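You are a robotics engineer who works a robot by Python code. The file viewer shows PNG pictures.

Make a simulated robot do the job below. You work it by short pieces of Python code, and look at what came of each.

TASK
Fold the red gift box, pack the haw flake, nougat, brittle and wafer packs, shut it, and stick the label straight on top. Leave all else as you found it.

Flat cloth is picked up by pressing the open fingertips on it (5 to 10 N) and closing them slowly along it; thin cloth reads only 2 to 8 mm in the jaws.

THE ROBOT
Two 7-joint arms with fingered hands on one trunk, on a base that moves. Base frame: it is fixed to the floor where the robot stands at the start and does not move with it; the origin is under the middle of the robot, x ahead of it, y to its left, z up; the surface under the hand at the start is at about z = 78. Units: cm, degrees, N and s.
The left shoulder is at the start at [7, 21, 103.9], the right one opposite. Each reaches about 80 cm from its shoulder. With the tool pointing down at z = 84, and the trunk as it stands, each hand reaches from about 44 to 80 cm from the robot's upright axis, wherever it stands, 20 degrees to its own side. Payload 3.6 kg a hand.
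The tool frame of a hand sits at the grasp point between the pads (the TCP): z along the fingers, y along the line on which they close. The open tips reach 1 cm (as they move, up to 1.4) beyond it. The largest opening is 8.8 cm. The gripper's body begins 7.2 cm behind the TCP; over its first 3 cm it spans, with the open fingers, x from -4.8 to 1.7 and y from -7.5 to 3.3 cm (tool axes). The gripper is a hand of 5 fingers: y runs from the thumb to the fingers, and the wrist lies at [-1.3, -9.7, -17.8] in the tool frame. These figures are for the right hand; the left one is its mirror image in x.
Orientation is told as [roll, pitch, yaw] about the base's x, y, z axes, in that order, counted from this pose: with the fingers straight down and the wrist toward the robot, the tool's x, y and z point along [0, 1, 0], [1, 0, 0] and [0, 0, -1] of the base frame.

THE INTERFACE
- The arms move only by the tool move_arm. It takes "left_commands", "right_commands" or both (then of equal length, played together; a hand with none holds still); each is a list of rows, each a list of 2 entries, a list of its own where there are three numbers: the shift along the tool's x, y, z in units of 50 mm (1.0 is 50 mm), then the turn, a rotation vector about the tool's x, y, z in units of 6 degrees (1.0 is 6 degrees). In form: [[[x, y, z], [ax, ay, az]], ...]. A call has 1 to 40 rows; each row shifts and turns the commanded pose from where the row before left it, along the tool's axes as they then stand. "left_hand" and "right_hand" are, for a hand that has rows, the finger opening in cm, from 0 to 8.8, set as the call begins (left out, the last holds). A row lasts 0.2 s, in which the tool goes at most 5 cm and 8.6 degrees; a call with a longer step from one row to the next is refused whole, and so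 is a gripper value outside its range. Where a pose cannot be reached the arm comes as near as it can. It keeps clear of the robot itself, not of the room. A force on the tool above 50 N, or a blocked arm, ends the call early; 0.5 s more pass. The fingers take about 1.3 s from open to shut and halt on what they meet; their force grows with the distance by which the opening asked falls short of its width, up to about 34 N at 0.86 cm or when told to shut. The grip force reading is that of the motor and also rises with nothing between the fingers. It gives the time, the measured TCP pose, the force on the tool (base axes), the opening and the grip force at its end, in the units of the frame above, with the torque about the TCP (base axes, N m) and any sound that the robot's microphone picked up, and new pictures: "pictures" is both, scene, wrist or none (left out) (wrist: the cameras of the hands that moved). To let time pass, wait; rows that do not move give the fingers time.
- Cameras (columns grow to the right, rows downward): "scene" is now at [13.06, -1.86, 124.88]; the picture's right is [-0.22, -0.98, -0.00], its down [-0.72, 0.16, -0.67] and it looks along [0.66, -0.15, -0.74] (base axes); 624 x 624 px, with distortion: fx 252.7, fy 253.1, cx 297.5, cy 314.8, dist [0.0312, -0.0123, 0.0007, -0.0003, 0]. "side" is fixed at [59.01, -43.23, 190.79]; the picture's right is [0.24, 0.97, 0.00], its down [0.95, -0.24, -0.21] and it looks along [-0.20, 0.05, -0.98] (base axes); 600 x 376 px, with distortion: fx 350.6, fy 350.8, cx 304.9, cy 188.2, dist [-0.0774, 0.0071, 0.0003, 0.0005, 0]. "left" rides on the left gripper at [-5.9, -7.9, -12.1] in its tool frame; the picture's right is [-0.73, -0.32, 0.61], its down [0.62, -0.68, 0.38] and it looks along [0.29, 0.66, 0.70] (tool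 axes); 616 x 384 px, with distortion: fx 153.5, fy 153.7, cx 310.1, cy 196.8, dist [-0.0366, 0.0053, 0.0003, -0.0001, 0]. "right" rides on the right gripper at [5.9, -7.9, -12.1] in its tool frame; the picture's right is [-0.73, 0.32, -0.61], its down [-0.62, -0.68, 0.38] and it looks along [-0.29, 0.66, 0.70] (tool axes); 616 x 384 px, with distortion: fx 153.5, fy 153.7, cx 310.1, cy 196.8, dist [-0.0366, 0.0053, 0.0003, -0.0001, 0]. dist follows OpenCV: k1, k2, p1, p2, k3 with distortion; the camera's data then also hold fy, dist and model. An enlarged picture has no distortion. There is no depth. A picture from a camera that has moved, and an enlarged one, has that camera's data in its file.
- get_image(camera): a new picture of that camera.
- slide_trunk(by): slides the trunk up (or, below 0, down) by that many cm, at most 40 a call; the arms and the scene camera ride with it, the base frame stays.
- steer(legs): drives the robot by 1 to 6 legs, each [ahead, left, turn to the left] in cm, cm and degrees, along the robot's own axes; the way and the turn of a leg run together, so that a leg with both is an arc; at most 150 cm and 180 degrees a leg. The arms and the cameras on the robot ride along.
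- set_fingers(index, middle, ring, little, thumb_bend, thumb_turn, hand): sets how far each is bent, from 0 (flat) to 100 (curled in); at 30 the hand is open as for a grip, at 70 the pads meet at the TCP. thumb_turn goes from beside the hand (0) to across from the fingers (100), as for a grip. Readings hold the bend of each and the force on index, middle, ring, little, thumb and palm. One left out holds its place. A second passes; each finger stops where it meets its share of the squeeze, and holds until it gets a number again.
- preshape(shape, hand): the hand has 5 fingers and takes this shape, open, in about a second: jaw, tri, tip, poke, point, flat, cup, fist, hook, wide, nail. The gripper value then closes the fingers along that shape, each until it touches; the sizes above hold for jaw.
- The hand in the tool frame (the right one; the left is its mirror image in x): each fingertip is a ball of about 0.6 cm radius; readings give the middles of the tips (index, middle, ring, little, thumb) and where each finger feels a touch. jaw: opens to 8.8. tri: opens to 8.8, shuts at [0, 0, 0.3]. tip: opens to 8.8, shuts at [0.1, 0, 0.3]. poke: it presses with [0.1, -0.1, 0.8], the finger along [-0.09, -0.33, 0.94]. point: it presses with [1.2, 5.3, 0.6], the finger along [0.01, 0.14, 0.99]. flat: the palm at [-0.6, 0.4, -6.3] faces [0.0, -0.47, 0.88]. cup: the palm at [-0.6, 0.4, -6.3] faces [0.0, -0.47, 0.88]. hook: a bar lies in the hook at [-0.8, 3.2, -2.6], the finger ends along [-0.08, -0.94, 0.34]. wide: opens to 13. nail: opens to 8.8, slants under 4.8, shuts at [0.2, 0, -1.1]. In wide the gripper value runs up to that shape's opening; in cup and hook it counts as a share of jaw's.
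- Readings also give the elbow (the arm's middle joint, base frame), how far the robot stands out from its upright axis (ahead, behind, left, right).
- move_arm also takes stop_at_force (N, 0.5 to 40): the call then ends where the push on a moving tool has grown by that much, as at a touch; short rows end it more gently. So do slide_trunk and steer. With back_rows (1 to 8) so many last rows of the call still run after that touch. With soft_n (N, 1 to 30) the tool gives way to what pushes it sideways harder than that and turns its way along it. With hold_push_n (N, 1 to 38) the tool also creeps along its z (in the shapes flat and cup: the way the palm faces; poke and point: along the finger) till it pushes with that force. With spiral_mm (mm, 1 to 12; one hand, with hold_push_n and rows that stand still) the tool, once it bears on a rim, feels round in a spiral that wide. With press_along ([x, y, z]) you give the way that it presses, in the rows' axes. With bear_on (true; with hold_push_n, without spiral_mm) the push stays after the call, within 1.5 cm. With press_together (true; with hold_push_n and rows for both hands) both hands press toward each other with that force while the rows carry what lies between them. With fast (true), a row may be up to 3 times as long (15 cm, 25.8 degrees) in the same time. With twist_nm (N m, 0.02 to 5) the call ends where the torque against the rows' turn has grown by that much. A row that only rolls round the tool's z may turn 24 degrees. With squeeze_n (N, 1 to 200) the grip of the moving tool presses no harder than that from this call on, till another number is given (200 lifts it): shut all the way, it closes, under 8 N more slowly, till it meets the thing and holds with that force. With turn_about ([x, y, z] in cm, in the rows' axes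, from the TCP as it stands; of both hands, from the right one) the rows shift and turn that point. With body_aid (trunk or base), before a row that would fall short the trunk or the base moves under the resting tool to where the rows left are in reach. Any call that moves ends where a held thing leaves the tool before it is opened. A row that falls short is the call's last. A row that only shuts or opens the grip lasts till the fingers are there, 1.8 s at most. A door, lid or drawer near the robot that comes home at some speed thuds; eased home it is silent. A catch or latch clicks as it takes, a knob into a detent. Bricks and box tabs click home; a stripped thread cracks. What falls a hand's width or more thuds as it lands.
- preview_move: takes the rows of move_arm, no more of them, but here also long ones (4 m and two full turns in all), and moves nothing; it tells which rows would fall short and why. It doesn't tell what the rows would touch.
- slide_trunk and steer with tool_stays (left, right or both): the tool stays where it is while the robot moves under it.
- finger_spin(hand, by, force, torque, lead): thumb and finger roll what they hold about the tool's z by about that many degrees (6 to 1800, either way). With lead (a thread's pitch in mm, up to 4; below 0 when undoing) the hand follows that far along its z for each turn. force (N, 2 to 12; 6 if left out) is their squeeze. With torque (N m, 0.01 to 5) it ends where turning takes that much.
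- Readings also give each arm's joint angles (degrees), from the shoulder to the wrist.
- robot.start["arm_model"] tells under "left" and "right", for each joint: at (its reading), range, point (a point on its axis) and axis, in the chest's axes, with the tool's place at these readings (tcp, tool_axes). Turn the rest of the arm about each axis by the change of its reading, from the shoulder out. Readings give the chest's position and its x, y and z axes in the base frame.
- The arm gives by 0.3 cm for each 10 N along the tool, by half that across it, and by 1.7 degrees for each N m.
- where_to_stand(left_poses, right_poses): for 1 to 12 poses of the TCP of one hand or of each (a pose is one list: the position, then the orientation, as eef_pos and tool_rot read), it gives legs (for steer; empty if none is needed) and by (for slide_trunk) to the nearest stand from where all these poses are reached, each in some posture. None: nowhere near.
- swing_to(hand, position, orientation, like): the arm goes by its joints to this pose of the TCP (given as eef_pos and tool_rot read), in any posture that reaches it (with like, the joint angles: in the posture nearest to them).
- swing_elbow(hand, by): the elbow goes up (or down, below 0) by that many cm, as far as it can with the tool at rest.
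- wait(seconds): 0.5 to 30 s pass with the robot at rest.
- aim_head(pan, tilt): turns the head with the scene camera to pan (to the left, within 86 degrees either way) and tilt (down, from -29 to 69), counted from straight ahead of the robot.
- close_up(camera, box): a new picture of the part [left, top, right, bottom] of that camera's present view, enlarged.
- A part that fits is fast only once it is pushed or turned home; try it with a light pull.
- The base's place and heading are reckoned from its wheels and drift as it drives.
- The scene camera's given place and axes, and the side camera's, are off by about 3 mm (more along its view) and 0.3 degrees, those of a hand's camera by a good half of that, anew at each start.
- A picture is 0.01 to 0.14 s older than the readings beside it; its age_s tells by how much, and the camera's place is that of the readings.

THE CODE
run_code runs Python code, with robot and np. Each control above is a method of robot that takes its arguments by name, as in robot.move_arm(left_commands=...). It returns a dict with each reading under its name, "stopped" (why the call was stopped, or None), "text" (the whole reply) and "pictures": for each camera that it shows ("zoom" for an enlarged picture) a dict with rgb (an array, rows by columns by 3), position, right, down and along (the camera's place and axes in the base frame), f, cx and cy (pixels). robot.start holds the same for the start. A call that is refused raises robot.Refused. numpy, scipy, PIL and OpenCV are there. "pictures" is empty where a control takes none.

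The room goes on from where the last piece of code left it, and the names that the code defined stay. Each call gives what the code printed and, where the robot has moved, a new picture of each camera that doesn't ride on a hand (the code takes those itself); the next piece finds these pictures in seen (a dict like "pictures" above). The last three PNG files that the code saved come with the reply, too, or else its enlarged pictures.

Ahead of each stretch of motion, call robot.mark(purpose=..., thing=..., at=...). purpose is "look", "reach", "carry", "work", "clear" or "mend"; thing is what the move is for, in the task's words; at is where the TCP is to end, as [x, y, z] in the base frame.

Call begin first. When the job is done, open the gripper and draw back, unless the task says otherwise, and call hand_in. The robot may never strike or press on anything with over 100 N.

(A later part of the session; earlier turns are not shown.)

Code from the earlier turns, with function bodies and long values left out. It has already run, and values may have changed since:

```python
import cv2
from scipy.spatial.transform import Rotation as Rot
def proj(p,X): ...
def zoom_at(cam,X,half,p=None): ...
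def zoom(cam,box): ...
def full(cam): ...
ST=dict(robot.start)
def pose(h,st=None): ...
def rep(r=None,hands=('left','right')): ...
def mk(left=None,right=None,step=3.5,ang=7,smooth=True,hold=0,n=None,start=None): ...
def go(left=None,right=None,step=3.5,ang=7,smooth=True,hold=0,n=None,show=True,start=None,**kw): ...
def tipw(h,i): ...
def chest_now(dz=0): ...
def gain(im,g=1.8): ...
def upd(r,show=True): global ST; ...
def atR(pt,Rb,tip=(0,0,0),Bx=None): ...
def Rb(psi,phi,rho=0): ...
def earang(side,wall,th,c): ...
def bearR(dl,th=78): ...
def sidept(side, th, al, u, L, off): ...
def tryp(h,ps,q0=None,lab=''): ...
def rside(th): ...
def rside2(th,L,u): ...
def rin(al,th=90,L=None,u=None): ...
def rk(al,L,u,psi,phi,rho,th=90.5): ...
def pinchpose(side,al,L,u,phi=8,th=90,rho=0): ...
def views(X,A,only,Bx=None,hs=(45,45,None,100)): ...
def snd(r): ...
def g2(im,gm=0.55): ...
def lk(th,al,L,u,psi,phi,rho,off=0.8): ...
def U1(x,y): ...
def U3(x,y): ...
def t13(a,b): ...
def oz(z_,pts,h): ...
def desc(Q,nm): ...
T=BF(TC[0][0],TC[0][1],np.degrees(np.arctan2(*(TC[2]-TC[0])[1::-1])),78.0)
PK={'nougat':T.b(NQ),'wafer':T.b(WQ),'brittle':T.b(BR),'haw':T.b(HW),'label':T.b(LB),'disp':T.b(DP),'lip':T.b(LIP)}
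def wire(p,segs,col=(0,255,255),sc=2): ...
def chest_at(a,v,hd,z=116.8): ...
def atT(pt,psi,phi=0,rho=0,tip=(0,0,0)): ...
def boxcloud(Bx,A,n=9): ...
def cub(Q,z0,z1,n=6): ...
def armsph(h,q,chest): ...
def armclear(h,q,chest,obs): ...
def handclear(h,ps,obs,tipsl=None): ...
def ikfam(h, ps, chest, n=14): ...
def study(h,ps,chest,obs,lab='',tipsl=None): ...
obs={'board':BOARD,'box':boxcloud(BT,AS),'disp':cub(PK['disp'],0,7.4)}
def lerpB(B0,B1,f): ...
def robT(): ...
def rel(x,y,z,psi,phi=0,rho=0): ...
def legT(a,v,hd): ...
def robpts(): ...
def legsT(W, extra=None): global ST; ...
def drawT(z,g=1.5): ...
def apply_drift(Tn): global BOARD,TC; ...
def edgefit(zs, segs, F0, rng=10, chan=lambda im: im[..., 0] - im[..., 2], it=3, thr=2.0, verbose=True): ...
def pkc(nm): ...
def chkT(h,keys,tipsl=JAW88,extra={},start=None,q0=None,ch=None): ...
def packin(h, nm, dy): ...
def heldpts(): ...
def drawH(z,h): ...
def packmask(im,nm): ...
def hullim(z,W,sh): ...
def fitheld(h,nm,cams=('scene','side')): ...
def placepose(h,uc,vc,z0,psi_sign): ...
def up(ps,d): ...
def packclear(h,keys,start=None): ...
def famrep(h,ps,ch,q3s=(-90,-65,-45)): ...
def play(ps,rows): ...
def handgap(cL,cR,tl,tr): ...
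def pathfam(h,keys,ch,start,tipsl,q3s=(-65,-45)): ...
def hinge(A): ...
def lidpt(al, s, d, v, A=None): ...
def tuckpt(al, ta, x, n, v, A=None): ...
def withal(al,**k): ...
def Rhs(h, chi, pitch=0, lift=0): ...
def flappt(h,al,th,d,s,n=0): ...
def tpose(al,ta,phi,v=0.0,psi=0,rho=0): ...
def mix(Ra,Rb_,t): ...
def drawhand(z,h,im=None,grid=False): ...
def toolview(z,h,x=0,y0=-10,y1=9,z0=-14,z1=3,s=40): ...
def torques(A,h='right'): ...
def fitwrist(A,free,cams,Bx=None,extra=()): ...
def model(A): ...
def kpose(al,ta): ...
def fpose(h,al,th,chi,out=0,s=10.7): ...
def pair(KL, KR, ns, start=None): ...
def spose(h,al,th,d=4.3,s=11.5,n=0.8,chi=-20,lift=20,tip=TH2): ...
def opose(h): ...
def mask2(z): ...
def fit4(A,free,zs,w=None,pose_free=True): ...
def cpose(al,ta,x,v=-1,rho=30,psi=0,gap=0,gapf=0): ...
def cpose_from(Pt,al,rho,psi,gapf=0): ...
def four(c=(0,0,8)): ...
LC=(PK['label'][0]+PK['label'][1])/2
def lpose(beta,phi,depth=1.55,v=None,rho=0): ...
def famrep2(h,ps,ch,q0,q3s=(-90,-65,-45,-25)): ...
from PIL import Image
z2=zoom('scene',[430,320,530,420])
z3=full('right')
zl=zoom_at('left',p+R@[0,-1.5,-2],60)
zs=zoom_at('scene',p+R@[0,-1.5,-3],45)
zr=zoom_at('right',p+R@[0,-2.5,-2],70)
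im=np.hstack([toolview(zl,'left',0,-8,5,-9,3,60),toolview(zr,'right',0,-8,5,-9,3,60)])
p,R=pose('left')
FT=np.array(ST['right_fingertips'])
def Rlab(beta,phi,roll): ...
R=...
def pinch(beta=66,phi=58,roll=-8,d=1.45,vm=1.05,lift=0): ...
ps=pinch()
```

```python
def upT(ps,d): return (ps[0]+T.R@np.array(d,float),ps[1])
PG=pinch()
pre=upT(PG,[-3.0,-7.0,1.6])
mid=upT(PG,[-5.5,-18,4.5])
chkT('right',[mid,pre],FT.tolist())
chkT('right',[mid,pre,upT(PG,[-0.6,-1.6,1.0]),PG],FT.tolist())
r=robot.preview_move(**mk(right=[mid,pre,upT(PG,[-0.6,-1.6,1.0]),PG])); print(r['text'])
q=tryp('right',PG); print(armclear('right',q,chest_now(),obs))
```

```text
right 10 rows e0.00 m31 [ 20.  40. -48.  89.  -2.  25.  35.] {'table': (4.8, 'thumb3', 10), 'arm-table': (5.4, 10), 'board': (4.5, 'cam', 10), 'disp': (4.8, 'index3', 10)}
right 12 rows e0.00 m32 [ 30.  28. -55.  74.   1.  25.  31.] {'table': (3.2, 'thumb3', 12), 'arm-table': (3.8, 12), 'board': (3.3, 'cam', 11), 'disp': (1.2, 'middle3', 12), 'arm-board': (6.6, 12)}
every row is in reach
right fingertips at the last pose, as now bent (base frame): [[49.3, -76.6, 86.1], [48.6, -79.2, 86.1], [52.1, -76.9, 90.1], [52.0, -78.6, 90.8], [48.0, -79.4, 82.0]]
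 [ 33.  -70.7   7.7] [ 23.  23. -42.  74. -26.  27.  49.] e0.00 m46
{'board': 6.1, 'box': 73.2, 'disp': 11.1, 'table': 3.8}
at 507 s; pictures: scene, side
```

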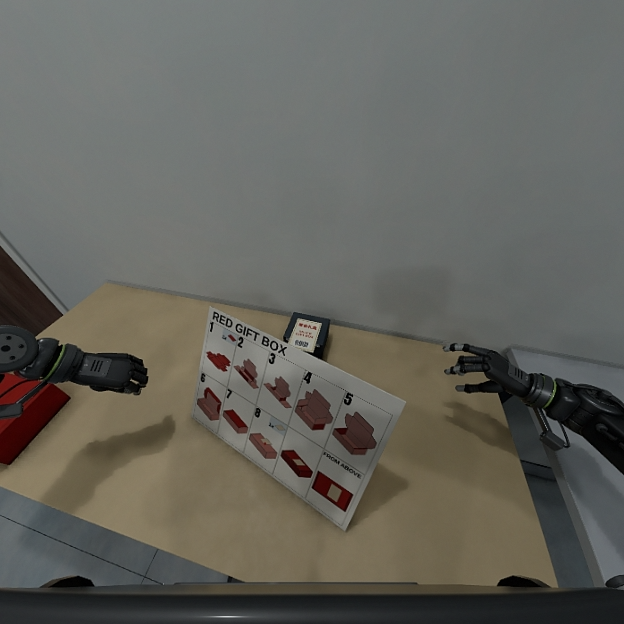

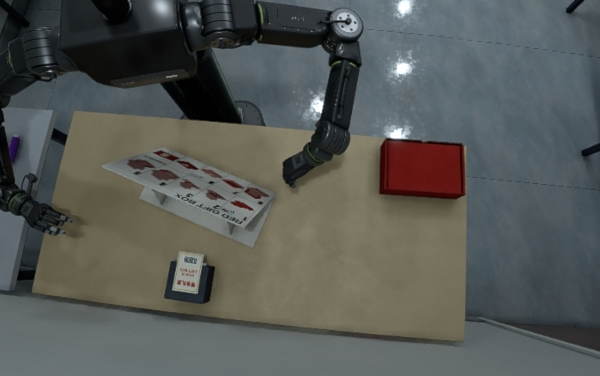

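```python
Tb=T.b(obs['board']); print(Tb.min(0),Tb.max(0)); i=Tb[:,1].argsort()[:6]; print(Tb[i].round(1))
print('elbow',T.b(np.array(ST['right_elbow'])).round(1))
PG=pinch(beta=68)
pre=upT(PG,[-0.8,-7.0,1.6])
mid=upT(PG,[-1.5,-18,4.5])
chkT('right',[mid,pre,upT(PG,[-0.2,-1.6,1.0]),PG],FT.tolist())
try:
    famrep2('right',pre); famrep2('right',PG)
except Exception as e: print(e)
```

```text
[  10.1 -109.2    0.3] [ 41.   -63.22  26.62]
[[  28.5 -109.2    0.3]
 [  28.5 -109.2    0.3]
 [  27.2 -108.8    0.3]
 [  25.9 -108.4    0.3]
 [  24.6 -108.     0.3]
 [  25.4 -107.7   26.6]]
elbow [   7.6 -145.4   29.6]
right 12 rows e0.00 m30 [ 31.  28. -55.  73.  -2.  27.  35.] {'table': (3.2, 'thumb3', 12), 'arm-table': (3.8, 12), 'disp': (1.2, 'middle3', 12), 'board': (3.9, 'cam', 12), 'arm-board': (7.1, 12)}
famrep2() missing 2 required positional arguments: 'ch' and 'q0'
at 507 s; pictures: none, as the robot has not moved
```

```python
q0=np.array([25,30,-45,80,-10,27,45.])
for nm,ps in(('mid',mid),('pre',pre),('PG',PG)):
    print(nm,famrep2('right',ps,chest_now(),q0,q3s=(-90,-65,-45,-25,-10,5,20)))
```

```text
mid ['q3 -89 q4 89 q6 44 m36 bd 16.8 tb 8.3', 'q3 -65 q4 89 q6 39 m41 bd 16.8 tb 8.3', 'q3 -44 q4 89 q6 37 m43 bd 16.8 tb 8.3', 'q3 -25 q4 89 q6 39 m41 bd 16.8 tb 8.3', 'q3 -10 q4 89 q6 46 m34 bd 16.6 tb 8.3', 'q3 4 q4 89 q6 58 m22 bd 15.5 tb 7.6', 'q3 20 q4 89 q6 73 m7 bd 10.9 tb 6.1']
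pre ['q3 -90 q4 82 q6 37 m43 bd 9.9 tb 5.4', 'q3 -65 q4 82 q6 30 m50 bd 9.9 tb 5.4', 'q3 -44 q4 82 q6 29 m51 bd 9.8 tb 5.4', 'q3 -25 q4 82 q6 36 m44 bd 9.0 tb 5.4', 'q3 -10 q4 82 q6 46 m34 bd 8.3 tb 5.4', 'q3 4 q4 82 q6 59 m21 bd 5.9 tb 5.4', 'q3 20 q4 82 q6 72 m8 bd 1.8 tb 5.4']
PG ['q3 -89 q4 72 q6 35 m45 bd 7.2 tb 3.8', 'q3 -64 q4 72 q6 28 m52 bd 7.2 tb 3.8', 'q3 -45 q4 72 q6 28 m47 bd 6.8 tb 3.8', 'q3 -25 q4 72 q6 36 m36 bd 6.0 tb 3.8', 'q3 -10 q4 72 q6 46 m27 bd 3.7 tb 3.8', 'q3 4 q4 72 q6 57 m16 bd 0.4 tb 3.8', 'q3 19 q4 72 q6 68 m6 bd -2.8 tb 3.8']
at 507 s; pictures: none, as the robot has not moved
```

```python
robot.mark(purpose='reach',thing='label',at=PG[0].round(1).tolist())
r=go(right=[mid,pre],squeeze_n=10,hold=1)
print(ST['right_joint angles'],T.b(pose('right')[0]).round(2),T.b(pre[0]).round(2),ST['right_bend'],ST['right_fingertips'])
print(armclear('right',np.array(ST['right_joint angles']),chest_now(),obs))
def drawL(z,P=None,g=1.3):
    im=gain(z['rgb'],g).copy(); q=proj(z,np.array([T.w(x) for x in PK['label']]) if P is None else P)
    for i in range(4): cv2.line(im,tuple(np.round(q[i]*16).astype(int)),tuple(np.round(q[(i+1)%4]*16).astype(int)),(0,255,255),1,cv2.LINE_AA,4)
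    return im
zr=zoom_at('right',T.w([48,-87,7.4]),80); zs=zoom_at('scene',T.w([47,-88,7.4]),52); zd=zoom_at('side',T.w([47,-90,7.4]),50)
Image.fromarray(drawL(zr)).save('a.png'); Image.fromarray(drawL(zs)).save('b.png'); Image.fromarray(drawL(zd)).save('c.png')
```

```text
t 511.0 right box [ 32.09 -77.66   9.37] ang [ 78.7  57.  -14.8] F [ 0.5 -0.5 -0.3] w 2.31 ff [0.1, 0.0, 0.0, 0.0, 0.0, 0.1] q6 34.0
[14.7, 29.4, -29.2, 83.8, -39.6, 34.0, 64.0] [ 45.77 -93.76   9.6 ] [ 45.68 -93.75   9.5 ] [78.0, 80.0, 34.0, 35.0, 36.0, 98.0] [[0.43, -0.66, -0.69], [-0.77, -0.81, -1.46], [-2.31, 4.56, -0.07], [-3.5, 4.29, -1.41], [0.03, -4.55, 0.22]]
{'board': 9.4, 'box': 80.3, 'disp': 17.9, 'table': 5.7}
at 511 s; pictures: scene, side, a.png, b.png, c.png
```

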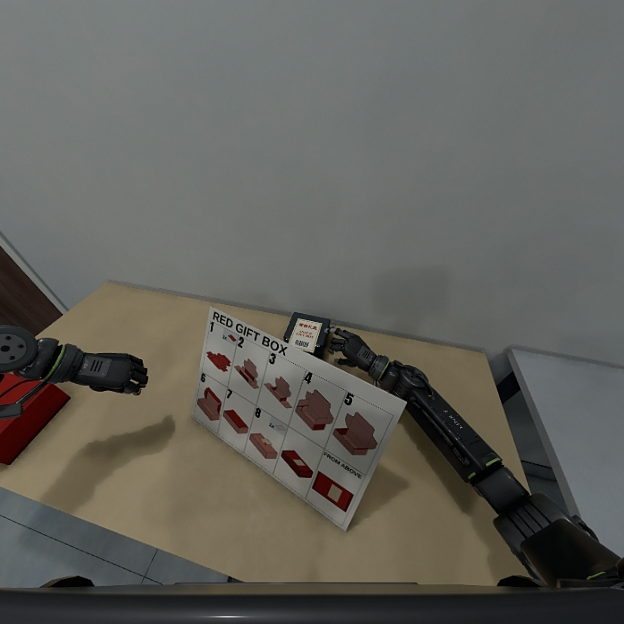

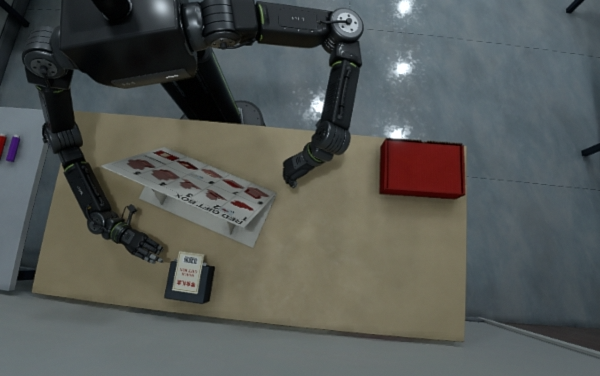

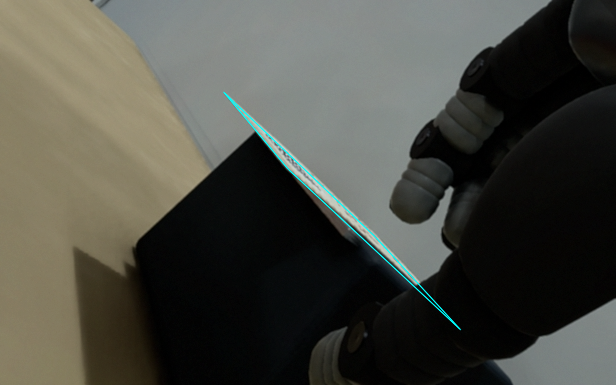

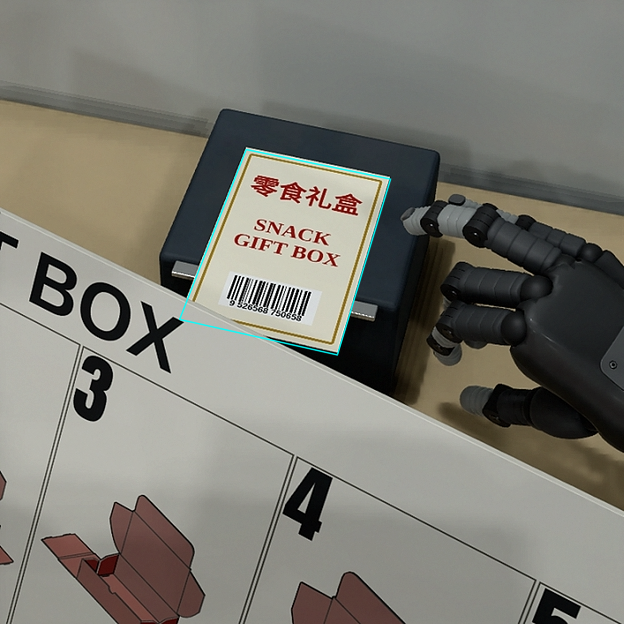

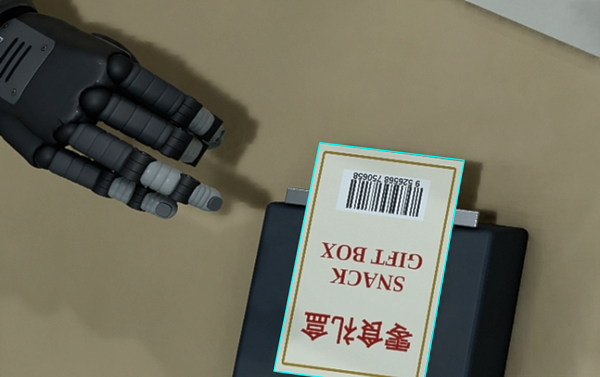

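```python
FT=np.array(ST['right_fingertips'])
def pinch(beta=68,phi=61,roll=10,d=1.5,vm=1.1,lift=0.08):
    R=Rlab(beta,phi,roll); im=FT[:2]@R.T
    a=LC[0]+d-im[:,0].mean(); v=-89.63+vm-im[1,1]; z=7.47+0.62-im[:,2].min()+lift
    return atR([a,v,z],R,(0,0,0),T)
PG=pinch()
for nm,x in [('idx',FT[0]),('mid',FT[1]),('ring',FT[2]),('lit',FT[3]),('th open',FT[4]),('th shut',[0,-1.75,0.3]),('IP',[0,-2.45,-1.7]),('MCP',[0,-2.9,-4.9]),('cam',[5.9,-7.9,-12.1]),('wrist',[-1.3,-9.7,-17.8])]:
    print(nm,T.b(PG[0]+PG[1]@np.array(x)).round(2))
keys=[upT(PG,[-0.2,-1.8,0.9]),PG]
chkT('right',keys,FT.tolist())
print(famrep2('right',PG,chest_now(),np.array(ST['right_joint angles']),q3s=(-65,-45,-25,-10)))
print(robot.preview_move(**mk(right=keys,step=2))['text'])
# fingertip overlay as a check of the calibration
def drawtips(z,h,im=None):
    im=gain(z['rgb'],1.5).copy() if im is None else im
    for i in range(5):
        X=tipw(h,i); c=proj(z,X)[0]; rr=z['f']*0.6/np.linalg.norm(X-z['position'])
        cv2.circle(im,tuple(np.round(c*16).astype(int)),int(rr*16),(255,255,0),1,cv2.LINE_AA,4)
    return im
Image.fromarray(drawtips(zs,'right')).save('a.png'); Image.fromarray(drawtips(zd,'right')).save('b.png'); Image.fromarray(drawtips(zr,'right')).save('c.png')
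```

```text
idx [ 45.97 -87.38   8.17]
mid [ 46.82 -88.53   8.2 ]
ring [ 50.31 -85.82  11.89]
lit [ 50.97 -87.49  12.09]
th open [ 45.31 -88.29   4.32]
th shut [ 46.26 -87.13   6.68]
IP [ 45.53 -89.09   7.04]
MCP [ 44.59 -91.96   8.18]
cam [ 35.79 -97.82   8.33]
wrist [  40.36 -105.98    8.25]
right 5 rows e0.00 m48 [ 31.  27. -55.  70.   5.  31.  46.] {'board': (4.3, 'cam', 4), 'disp': (1.1, 'middle3', 5), 'table': (2.4, 'wrist', 5), 'arm-table': (2.8, 5), 'arm-board': (7.2, 5)}
['q3 -64 q4 69 q6 31 m49 bd 7.3 tb 2.8', 'q3 -44 q4 69 q6 31 m46 bd 6.8 tb 2.8', 'q3 -25 q4 69 q6 37 m36 bd 6.1 tb 2.8', 'q3 -10 q4 69 q6 46 m27 bd 3.8 tb 2.8']
every row is in reach
right fingertips at the last pose, as now bent (base frame): [[48.4, -77.8, 86.1], [48.8, -79.2, 86.1], [53.0, -77.8, 89.8], [53.1, -79.6, 90.1], [47.5, -78.5, 82.3]]
at 511 s; pictures: scene, side, a.png, b.png, c.png
```

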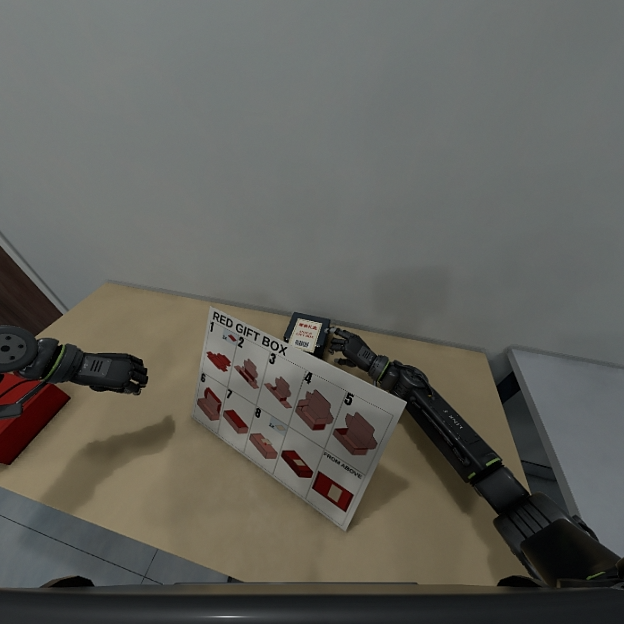

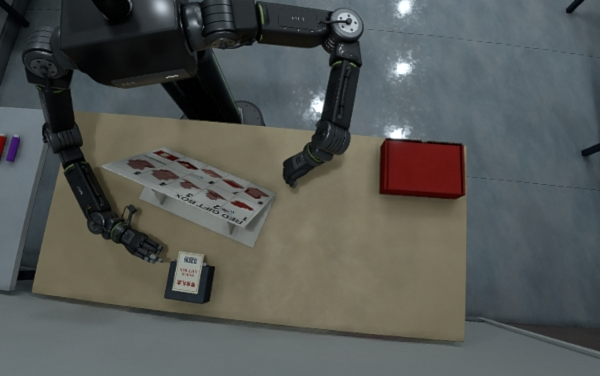

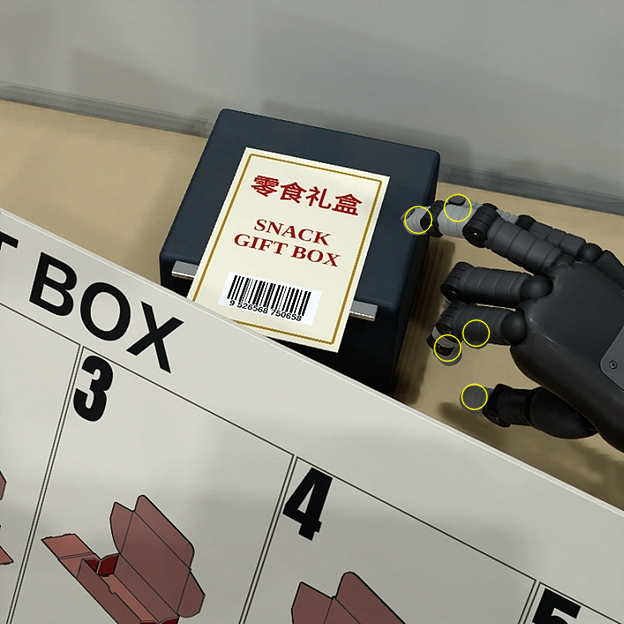

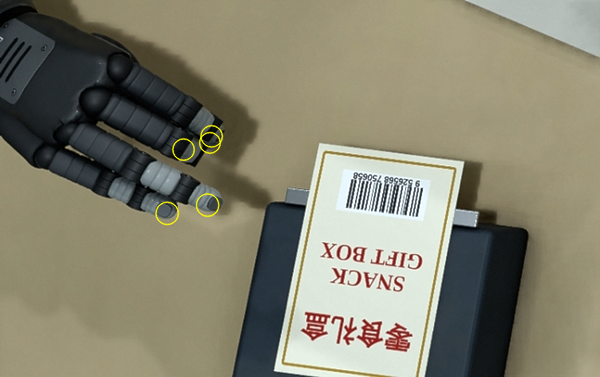

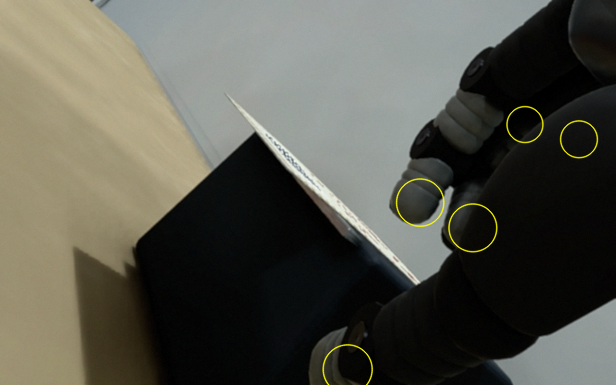

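```python
PG=pinch(phi=60,roll=11,lift=0.2,d=1.55)
keys=[upT(PG,[-0.2,-1.8,0.8]),PG]
r=go(right=keys,step=1.5,ang=5,stop_at_force=3,hold=1,start={'right':pre})
print(T.b(pose('right')[0]).round(2),T.b(PG[0]).round(2),ST['right_bend'],ST['right_fingertips'],ST.get('right_touch'))
print([T.b(tipw('right',i)).round(2) for i in(0,1,4)],ST['right_joint angles'])
zr=zoom_at('right',T.w([46.5,-87.5,7.0]),70); zs=zoom_at('scene',T.w([47,-88,7.4]),52); zd=zoom_at('side',T.w([47,-90,7.4]),50)
Image.fromarray(g2(zr['rgb'])).save('a.png'); Image.fromarray(drawL(zs)).save('b.png'); Image.fromarray(drawL(zd)).save('c.png')
```

```text
t 514.7 right box [ 33.36 -70.57   8.28] ang [48.7 58.2 20.7] F [-0.6  0.8 -0.1] w 2.27 ff [0.0, 0.0, 0.0, 0.0, 0.1, 0.0] q6 32.6
[ 46.82 -86.63   8.51] [ 46.8  -86.7    8.43] [80.0, 80.0, 34.0, 35.0, 36.0, 98.0] [[0.39, -1.04, -1.25], [-0.77, -0.81, -1.46], [-2.31, 4.56, -0.07], [-3.5, 4.29, -1.41], [0.03, -4.55, 0.22]] None
[array([ 45.83, -87.96,   8.31]), array([ 46.91, -88.46,   8.4 ]), array([ 45.32, -88.28,   4.54])] [21.8, 19.0, -34.2, 71.3, -34.5, 32.6, 72.3]
at 515 s; pictures: scene, side, a.png, b.png, c.png
```

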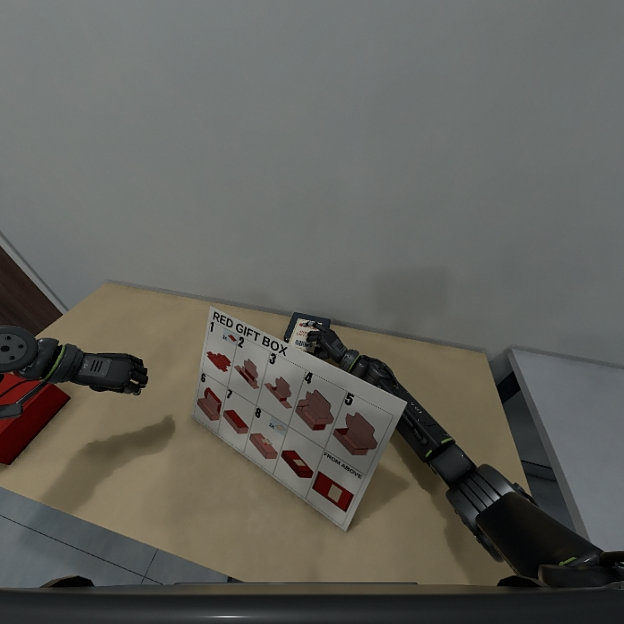

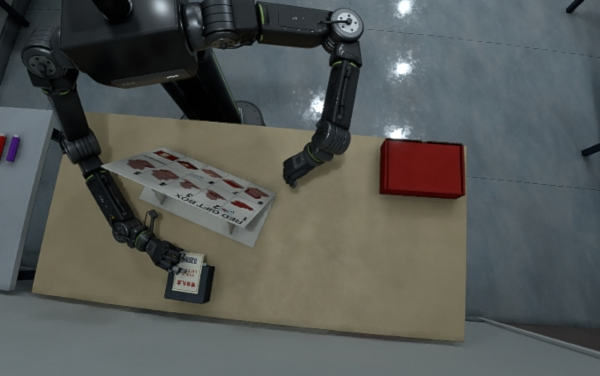

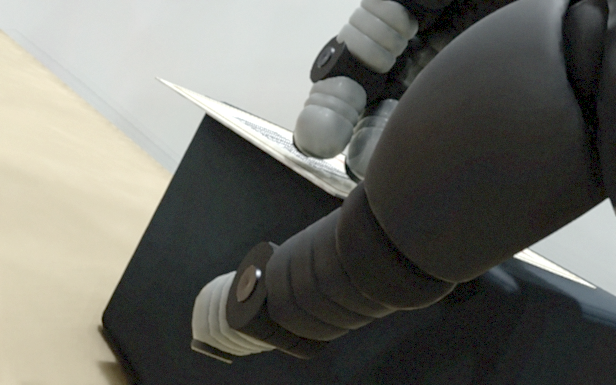

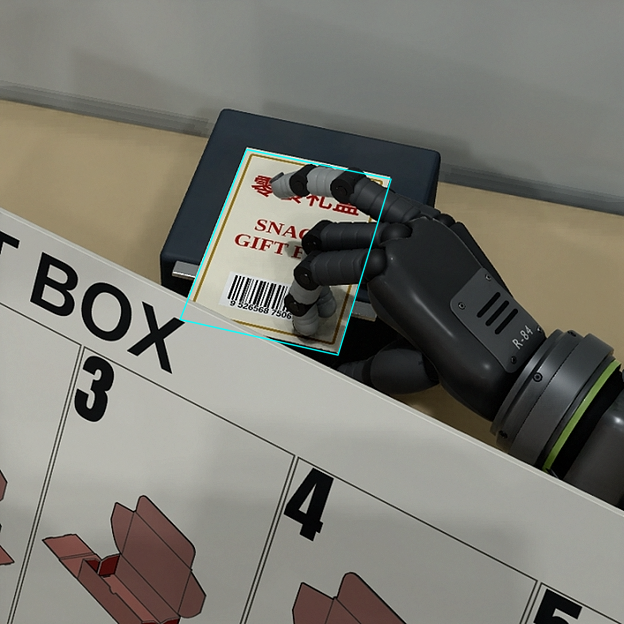

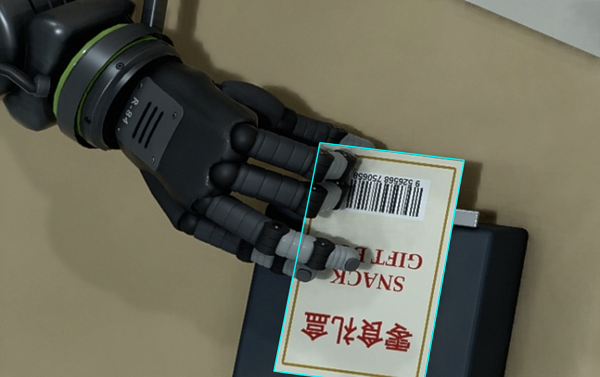

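```python
FT=np.array(ST['right_fingertips'])
PG2=upT(PG,[0.28,-0.3,-0.17])
p,R=pose('right'); print('thumb tip shut',T.b(p+T.R@np.array([0.28,-0.3,-0.17])+R@[0,-1.9,0.3]).round(2))
r=go(right=[PG2],step=1,hold=1,start={'right':PG},squeeze_n=10)
robot.mark(purpose='work',thing='label',at=PG2[0].round(1).tolist())
r=upd(robot.set_fingers(thumb_bend=70,hand='right'),False); rep(r,['right'])
print(ST['right_bend'],ST['right_fingertips'],ST.get('right_touch'),ST['right_torque'])
zr=zoom_at('right',T.w([46.5,-87.5,7.0]),70); zs=zoom_at('scene',T.w([47,-88,7.4]),52); zd=zoom_at('side',T.w([47,-90,7.4]),50)
Image.fromarray(g2(zr['rgb'])).save('a.png'); Image.fromarray(drawL(zs)).save('b.png'); Image.fromarray(drawL(zd)).save('c.png')
```

```text
thumb tip shut [ 46.54 -87.45   6.58]
t 515.5 right box [ 33.44 -70.9    8.21] ang [48.8 58.2 20.5] F [-0.9  0.5  3.8] w 2.27 ff [0.1, 4.6, 0.0, 0.0, 0.0, 0.0] q6 33.2
t 516.9 right box [ 33.43 -70.99   8.33] ang [49.  58.5 20.3] F [-4.7 -2.5  8.6] w 0.21 ff [5.6, 10.0, 0.0, 0.0, 8.2, 0.0] q6 33.3
[79.0, 79.0, 34.0, 35.0, 65.0, 100.0] [[0.45, -0.92, -1.05], [-0.85, -0.54, -1.19], [-2.31, 4.56, -0.07], [-3.5, 4.29, -1.41], [0.25, -1.65, 0.38]] [[-0.01, -1.23, -0.4], [-1.23, -1.07, -0.78], None, None, [0.31, -1.95, -2.1]] [-0.03, -0.08, -0.08]
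at 517 s; pictures: scene, side, a.png, b.png, c.png
```

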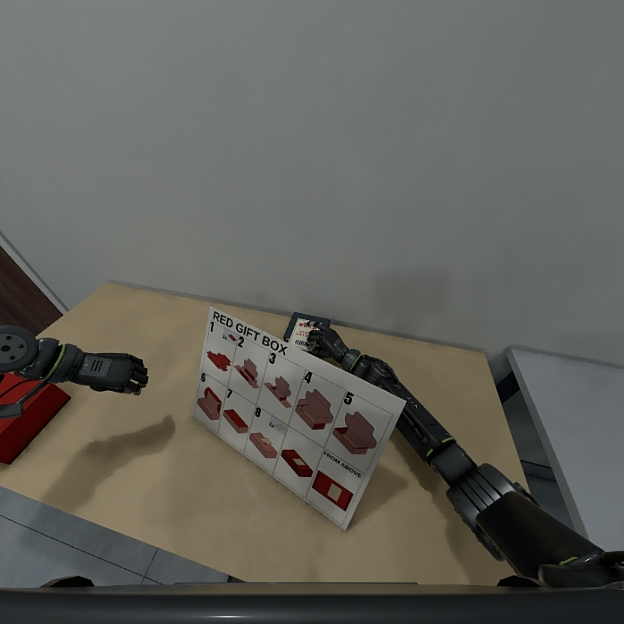

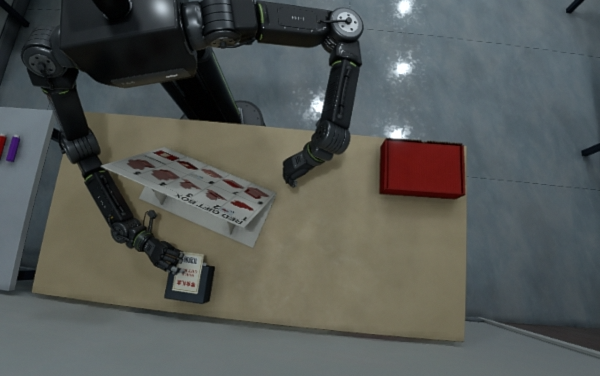

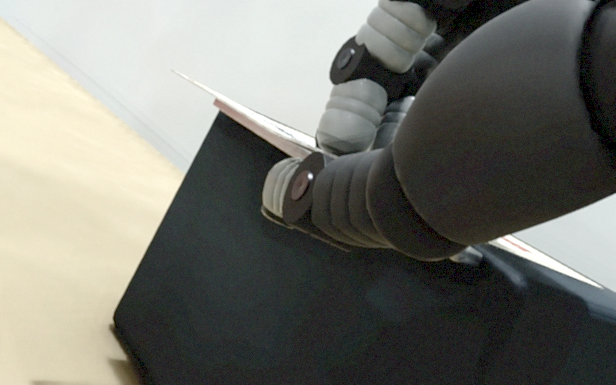

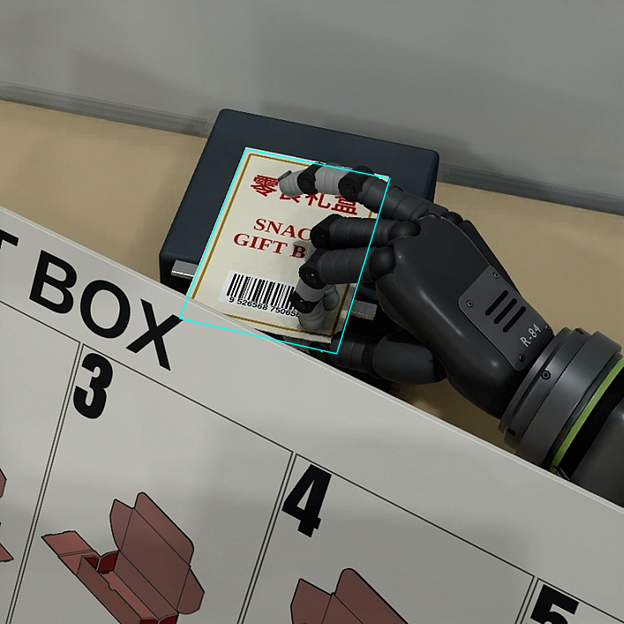

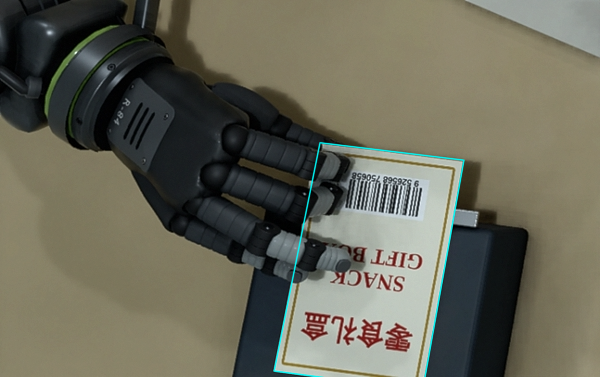

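```python
p,R=pose('right')
for i in(0,1,4): print(T.b(p+R@np.array(ST['right_touch'][i])).round(2),T.b(tipw('right',i)).round(2))
zr=zoom_at('right',T.w([45.6,-86.5,7.4]),51); zs=zoom_at('scene',T.w([46,-87,7.4]),26); zd=zoom_at('side',T.w([47,-87,7.4]),25)
Image.fromarray(gain(zr['rgb'],1.6)).resize((1232,768),Image.LANCZOS).save('a.png'); Image.fromarray(gain(zs['rgb'],1.6)).save('b.png')
zr2=zoom_at('right',T.w([51,-88,7.4]),90);Image.fromarray(gain(zr2['rgb'],1.8)).resize((1232,768),Image.LANCZOS).save('c.png')
```

```text
[ 46.42 -87.88   7.71] [ 45.95 -88.13   8.37]
[ 47.49 -88.58   7.81] [ 47.23 -88.57   8.53]
[ 45.48 -89.48   7.98] [ 46.23 -87.3    7.01]
at 517 s; pictures: a.png, b.png, c.png
```

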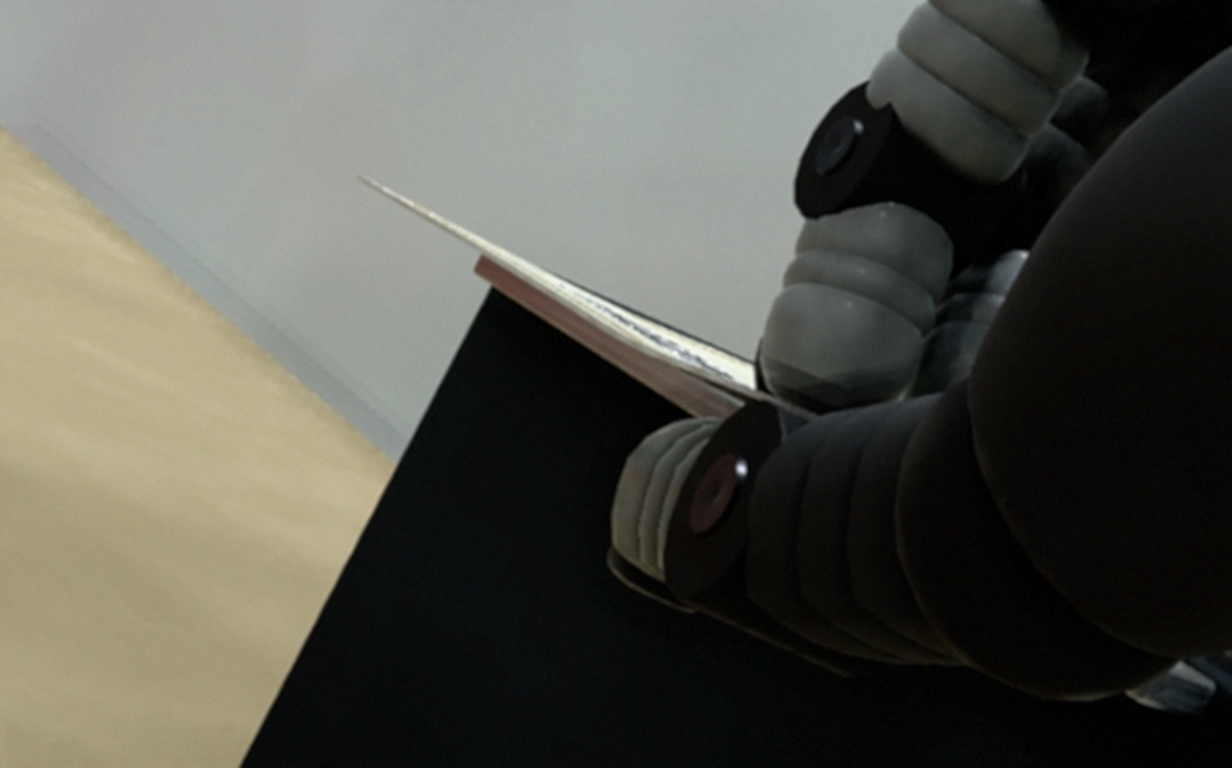

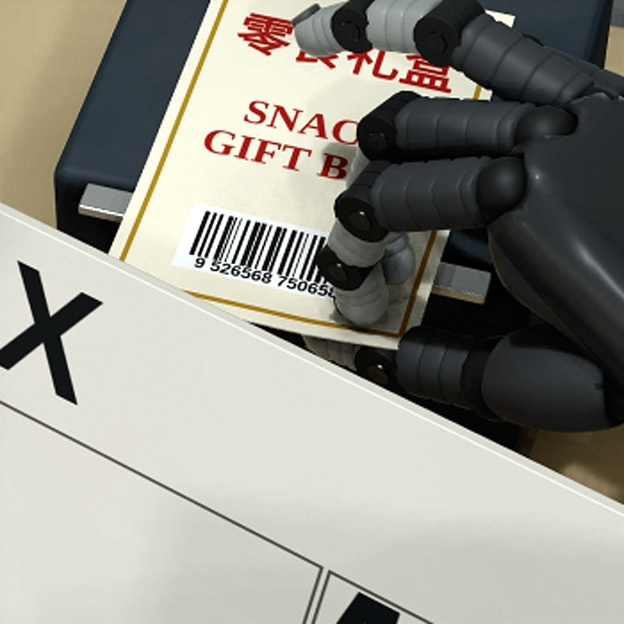

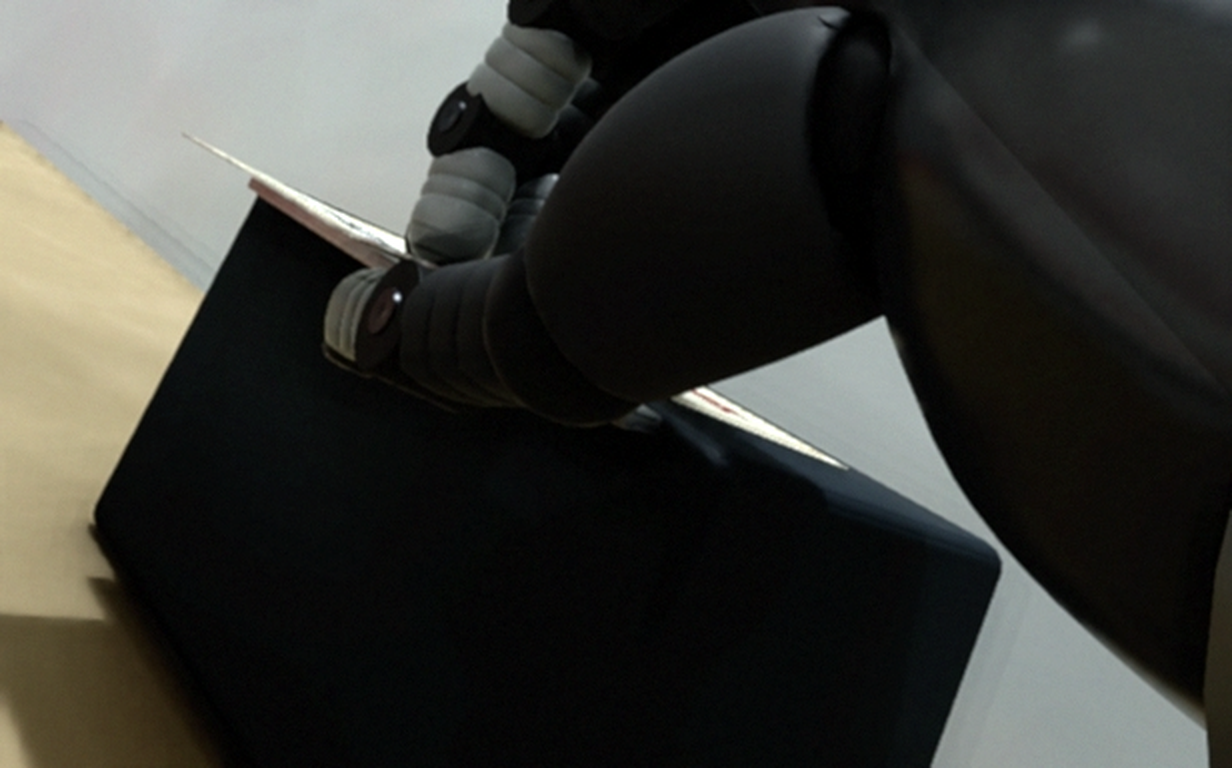

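```python
robot.mark(purpose='work',thing='label',at=upT(PG2,[0,0,5])[0].round(1).tolist())
P1=upT(PG2,[0,0,1.5])
r=go(right=[P1],step=0.4,hold=2,start={'right':PG2})
print(ST['right_bend'],ST['right_fingertips'],ST.get('right_touch'),ST['right_torque'],(np.array(ST['right_mean force'])@T.R).round(1))
zr=zoom_at('right',T.w([47,-87,8]),90); zs=zoom_at('scene',T.w([49,-87,7.4]),40); zd=zoom_at('side',T.w([49,-87,7.4]),40)
Image.fromarray(gain(zr['rgb'],1.8)).resize((1232,768),Image.LANCZOS).save('a.png'); Image.fromarray(drawL(zs)).save('b.png'); Image.fromarray(drawL(zd)).save('c.png')
```

```text
t 518.4 right box [ 33.57 -70.99   9.3 ] ang [48.6 58.2 20.6] F [-1.7 -3.1  0.6] w 0.16 ff [5.0, 1.2, 0.1, 0.1, 7.0, 0.0] q6 30.9
[79.0, 79.0, 34.0, 35.0, 67.0, 100.0] [[0.4, -0.94, -1.03], [-0.84, -0.68, -1.19], [-2.31, 4.56, -0.07], [-3.5, 4.29, -1.41], [0.2, -1.62, 0.4]] [[0.68, -1.34, -0.58], [-1.2, -1.23, -0.81], None, None, [0.17, -1.18, 0.31]] [-0.01, 0.05, -0.04] [-2.  -2.4  0. ]
at 518 s; pictures: scene, side, a.png, b.png, c.png
```

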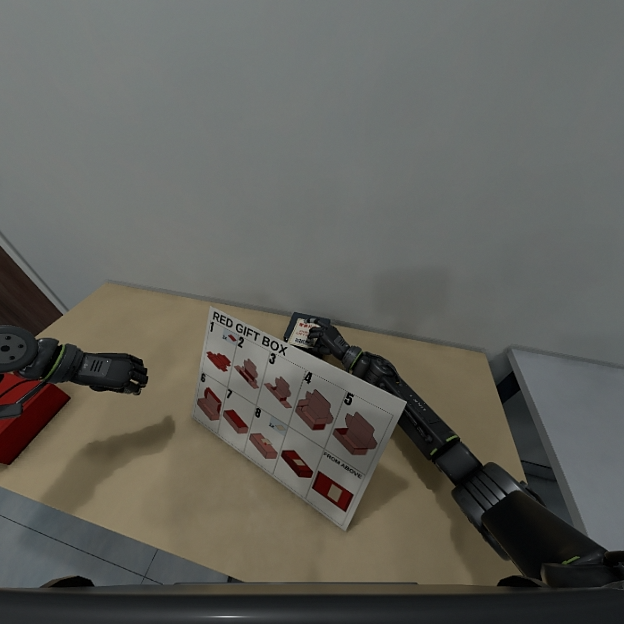

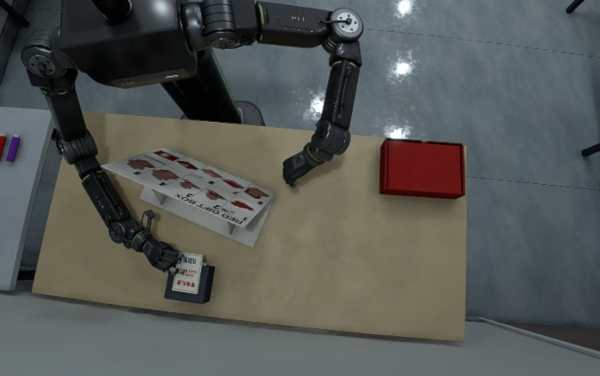

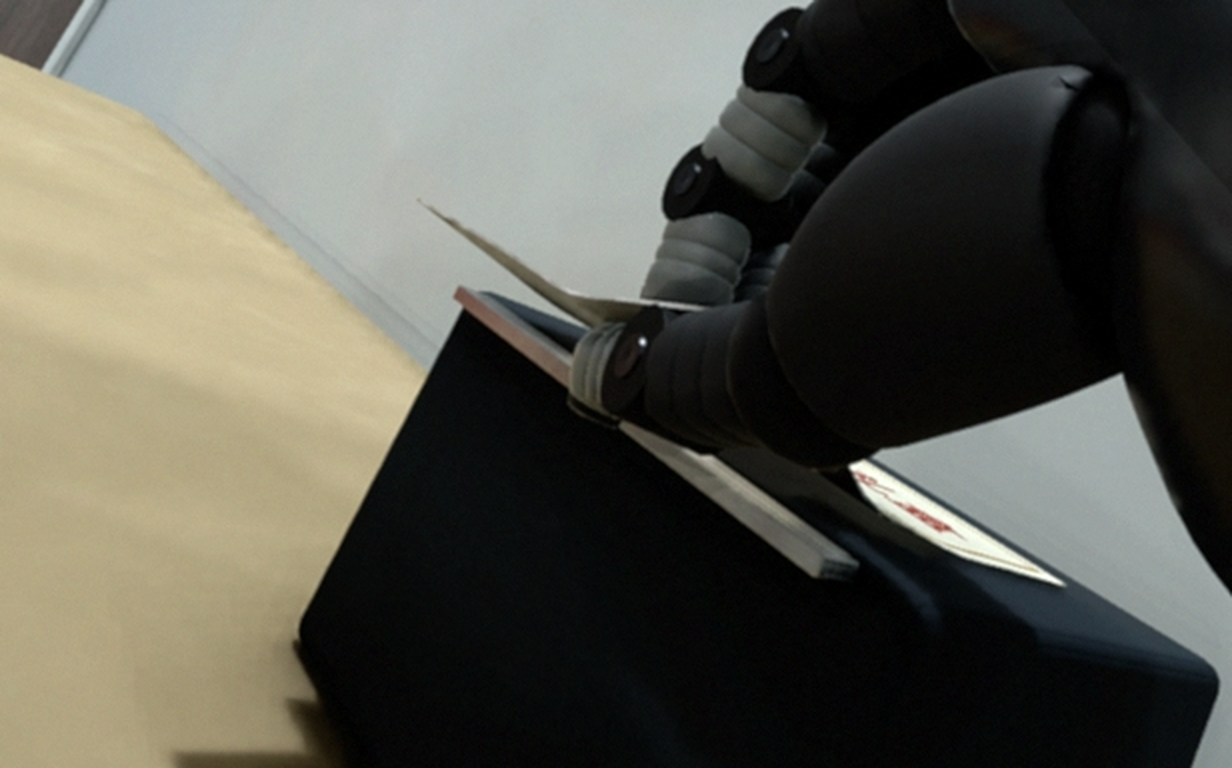

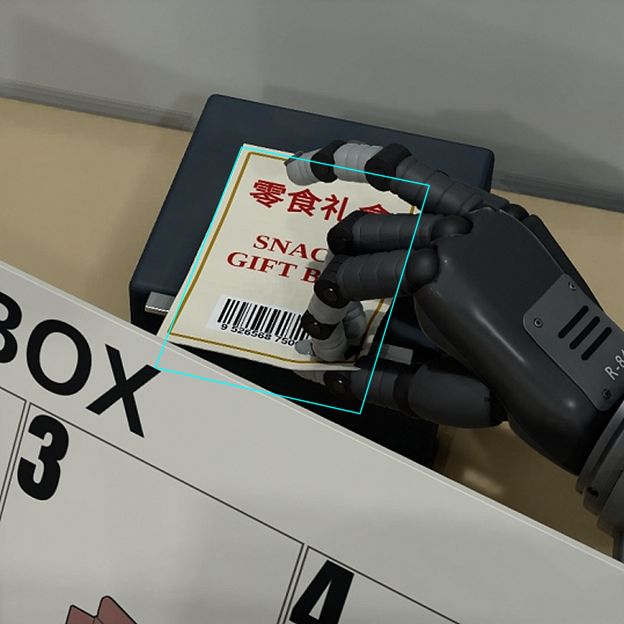

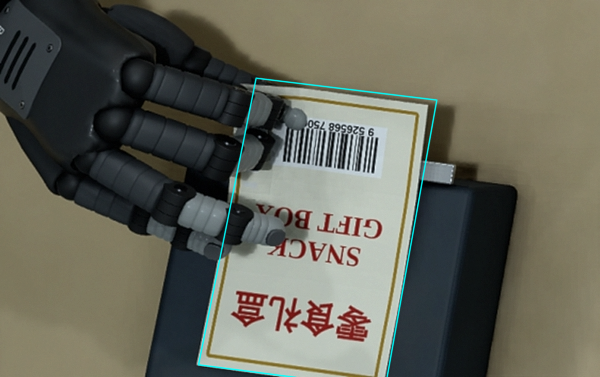

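```python
p,R=pose('right')
for i in(0,1,4): print(T.b(p+R@np.array(ST['right_touch'][i])).round(2),T.b(tipw('right',i)).round(2))
zr=zoom_at('right',tipw('right',4)+[0,0,0.5],51); zs=zoom_at('scene',tipw('right',4)+[0,0,0.5],22); zd=zoom_at('side',tipw('right',4),22)
Image.fromarray(gain(zr['rgb'],2.2)).resize((1232,768),Image.LANCZOS).save('a.png'); Image.fromarray(drawtips(zs,'right')).save('b.png')
Image.fromarray(drawtips(zd,'right')).resize((1200,752),Image.LANCZOS).save('c.png')
```

```text
[ 45.84 -87.83   8.8 ] [ 46.13 -88.14   9.31]
[ 47.54 -88.67   8.66] [ 47.3  -88.63   9.38]
[ 46.57 -87.2    8.41] [ 46.42 -87.3    7.99]
at 518 s; pictures: a.png, b.png, c.png
```

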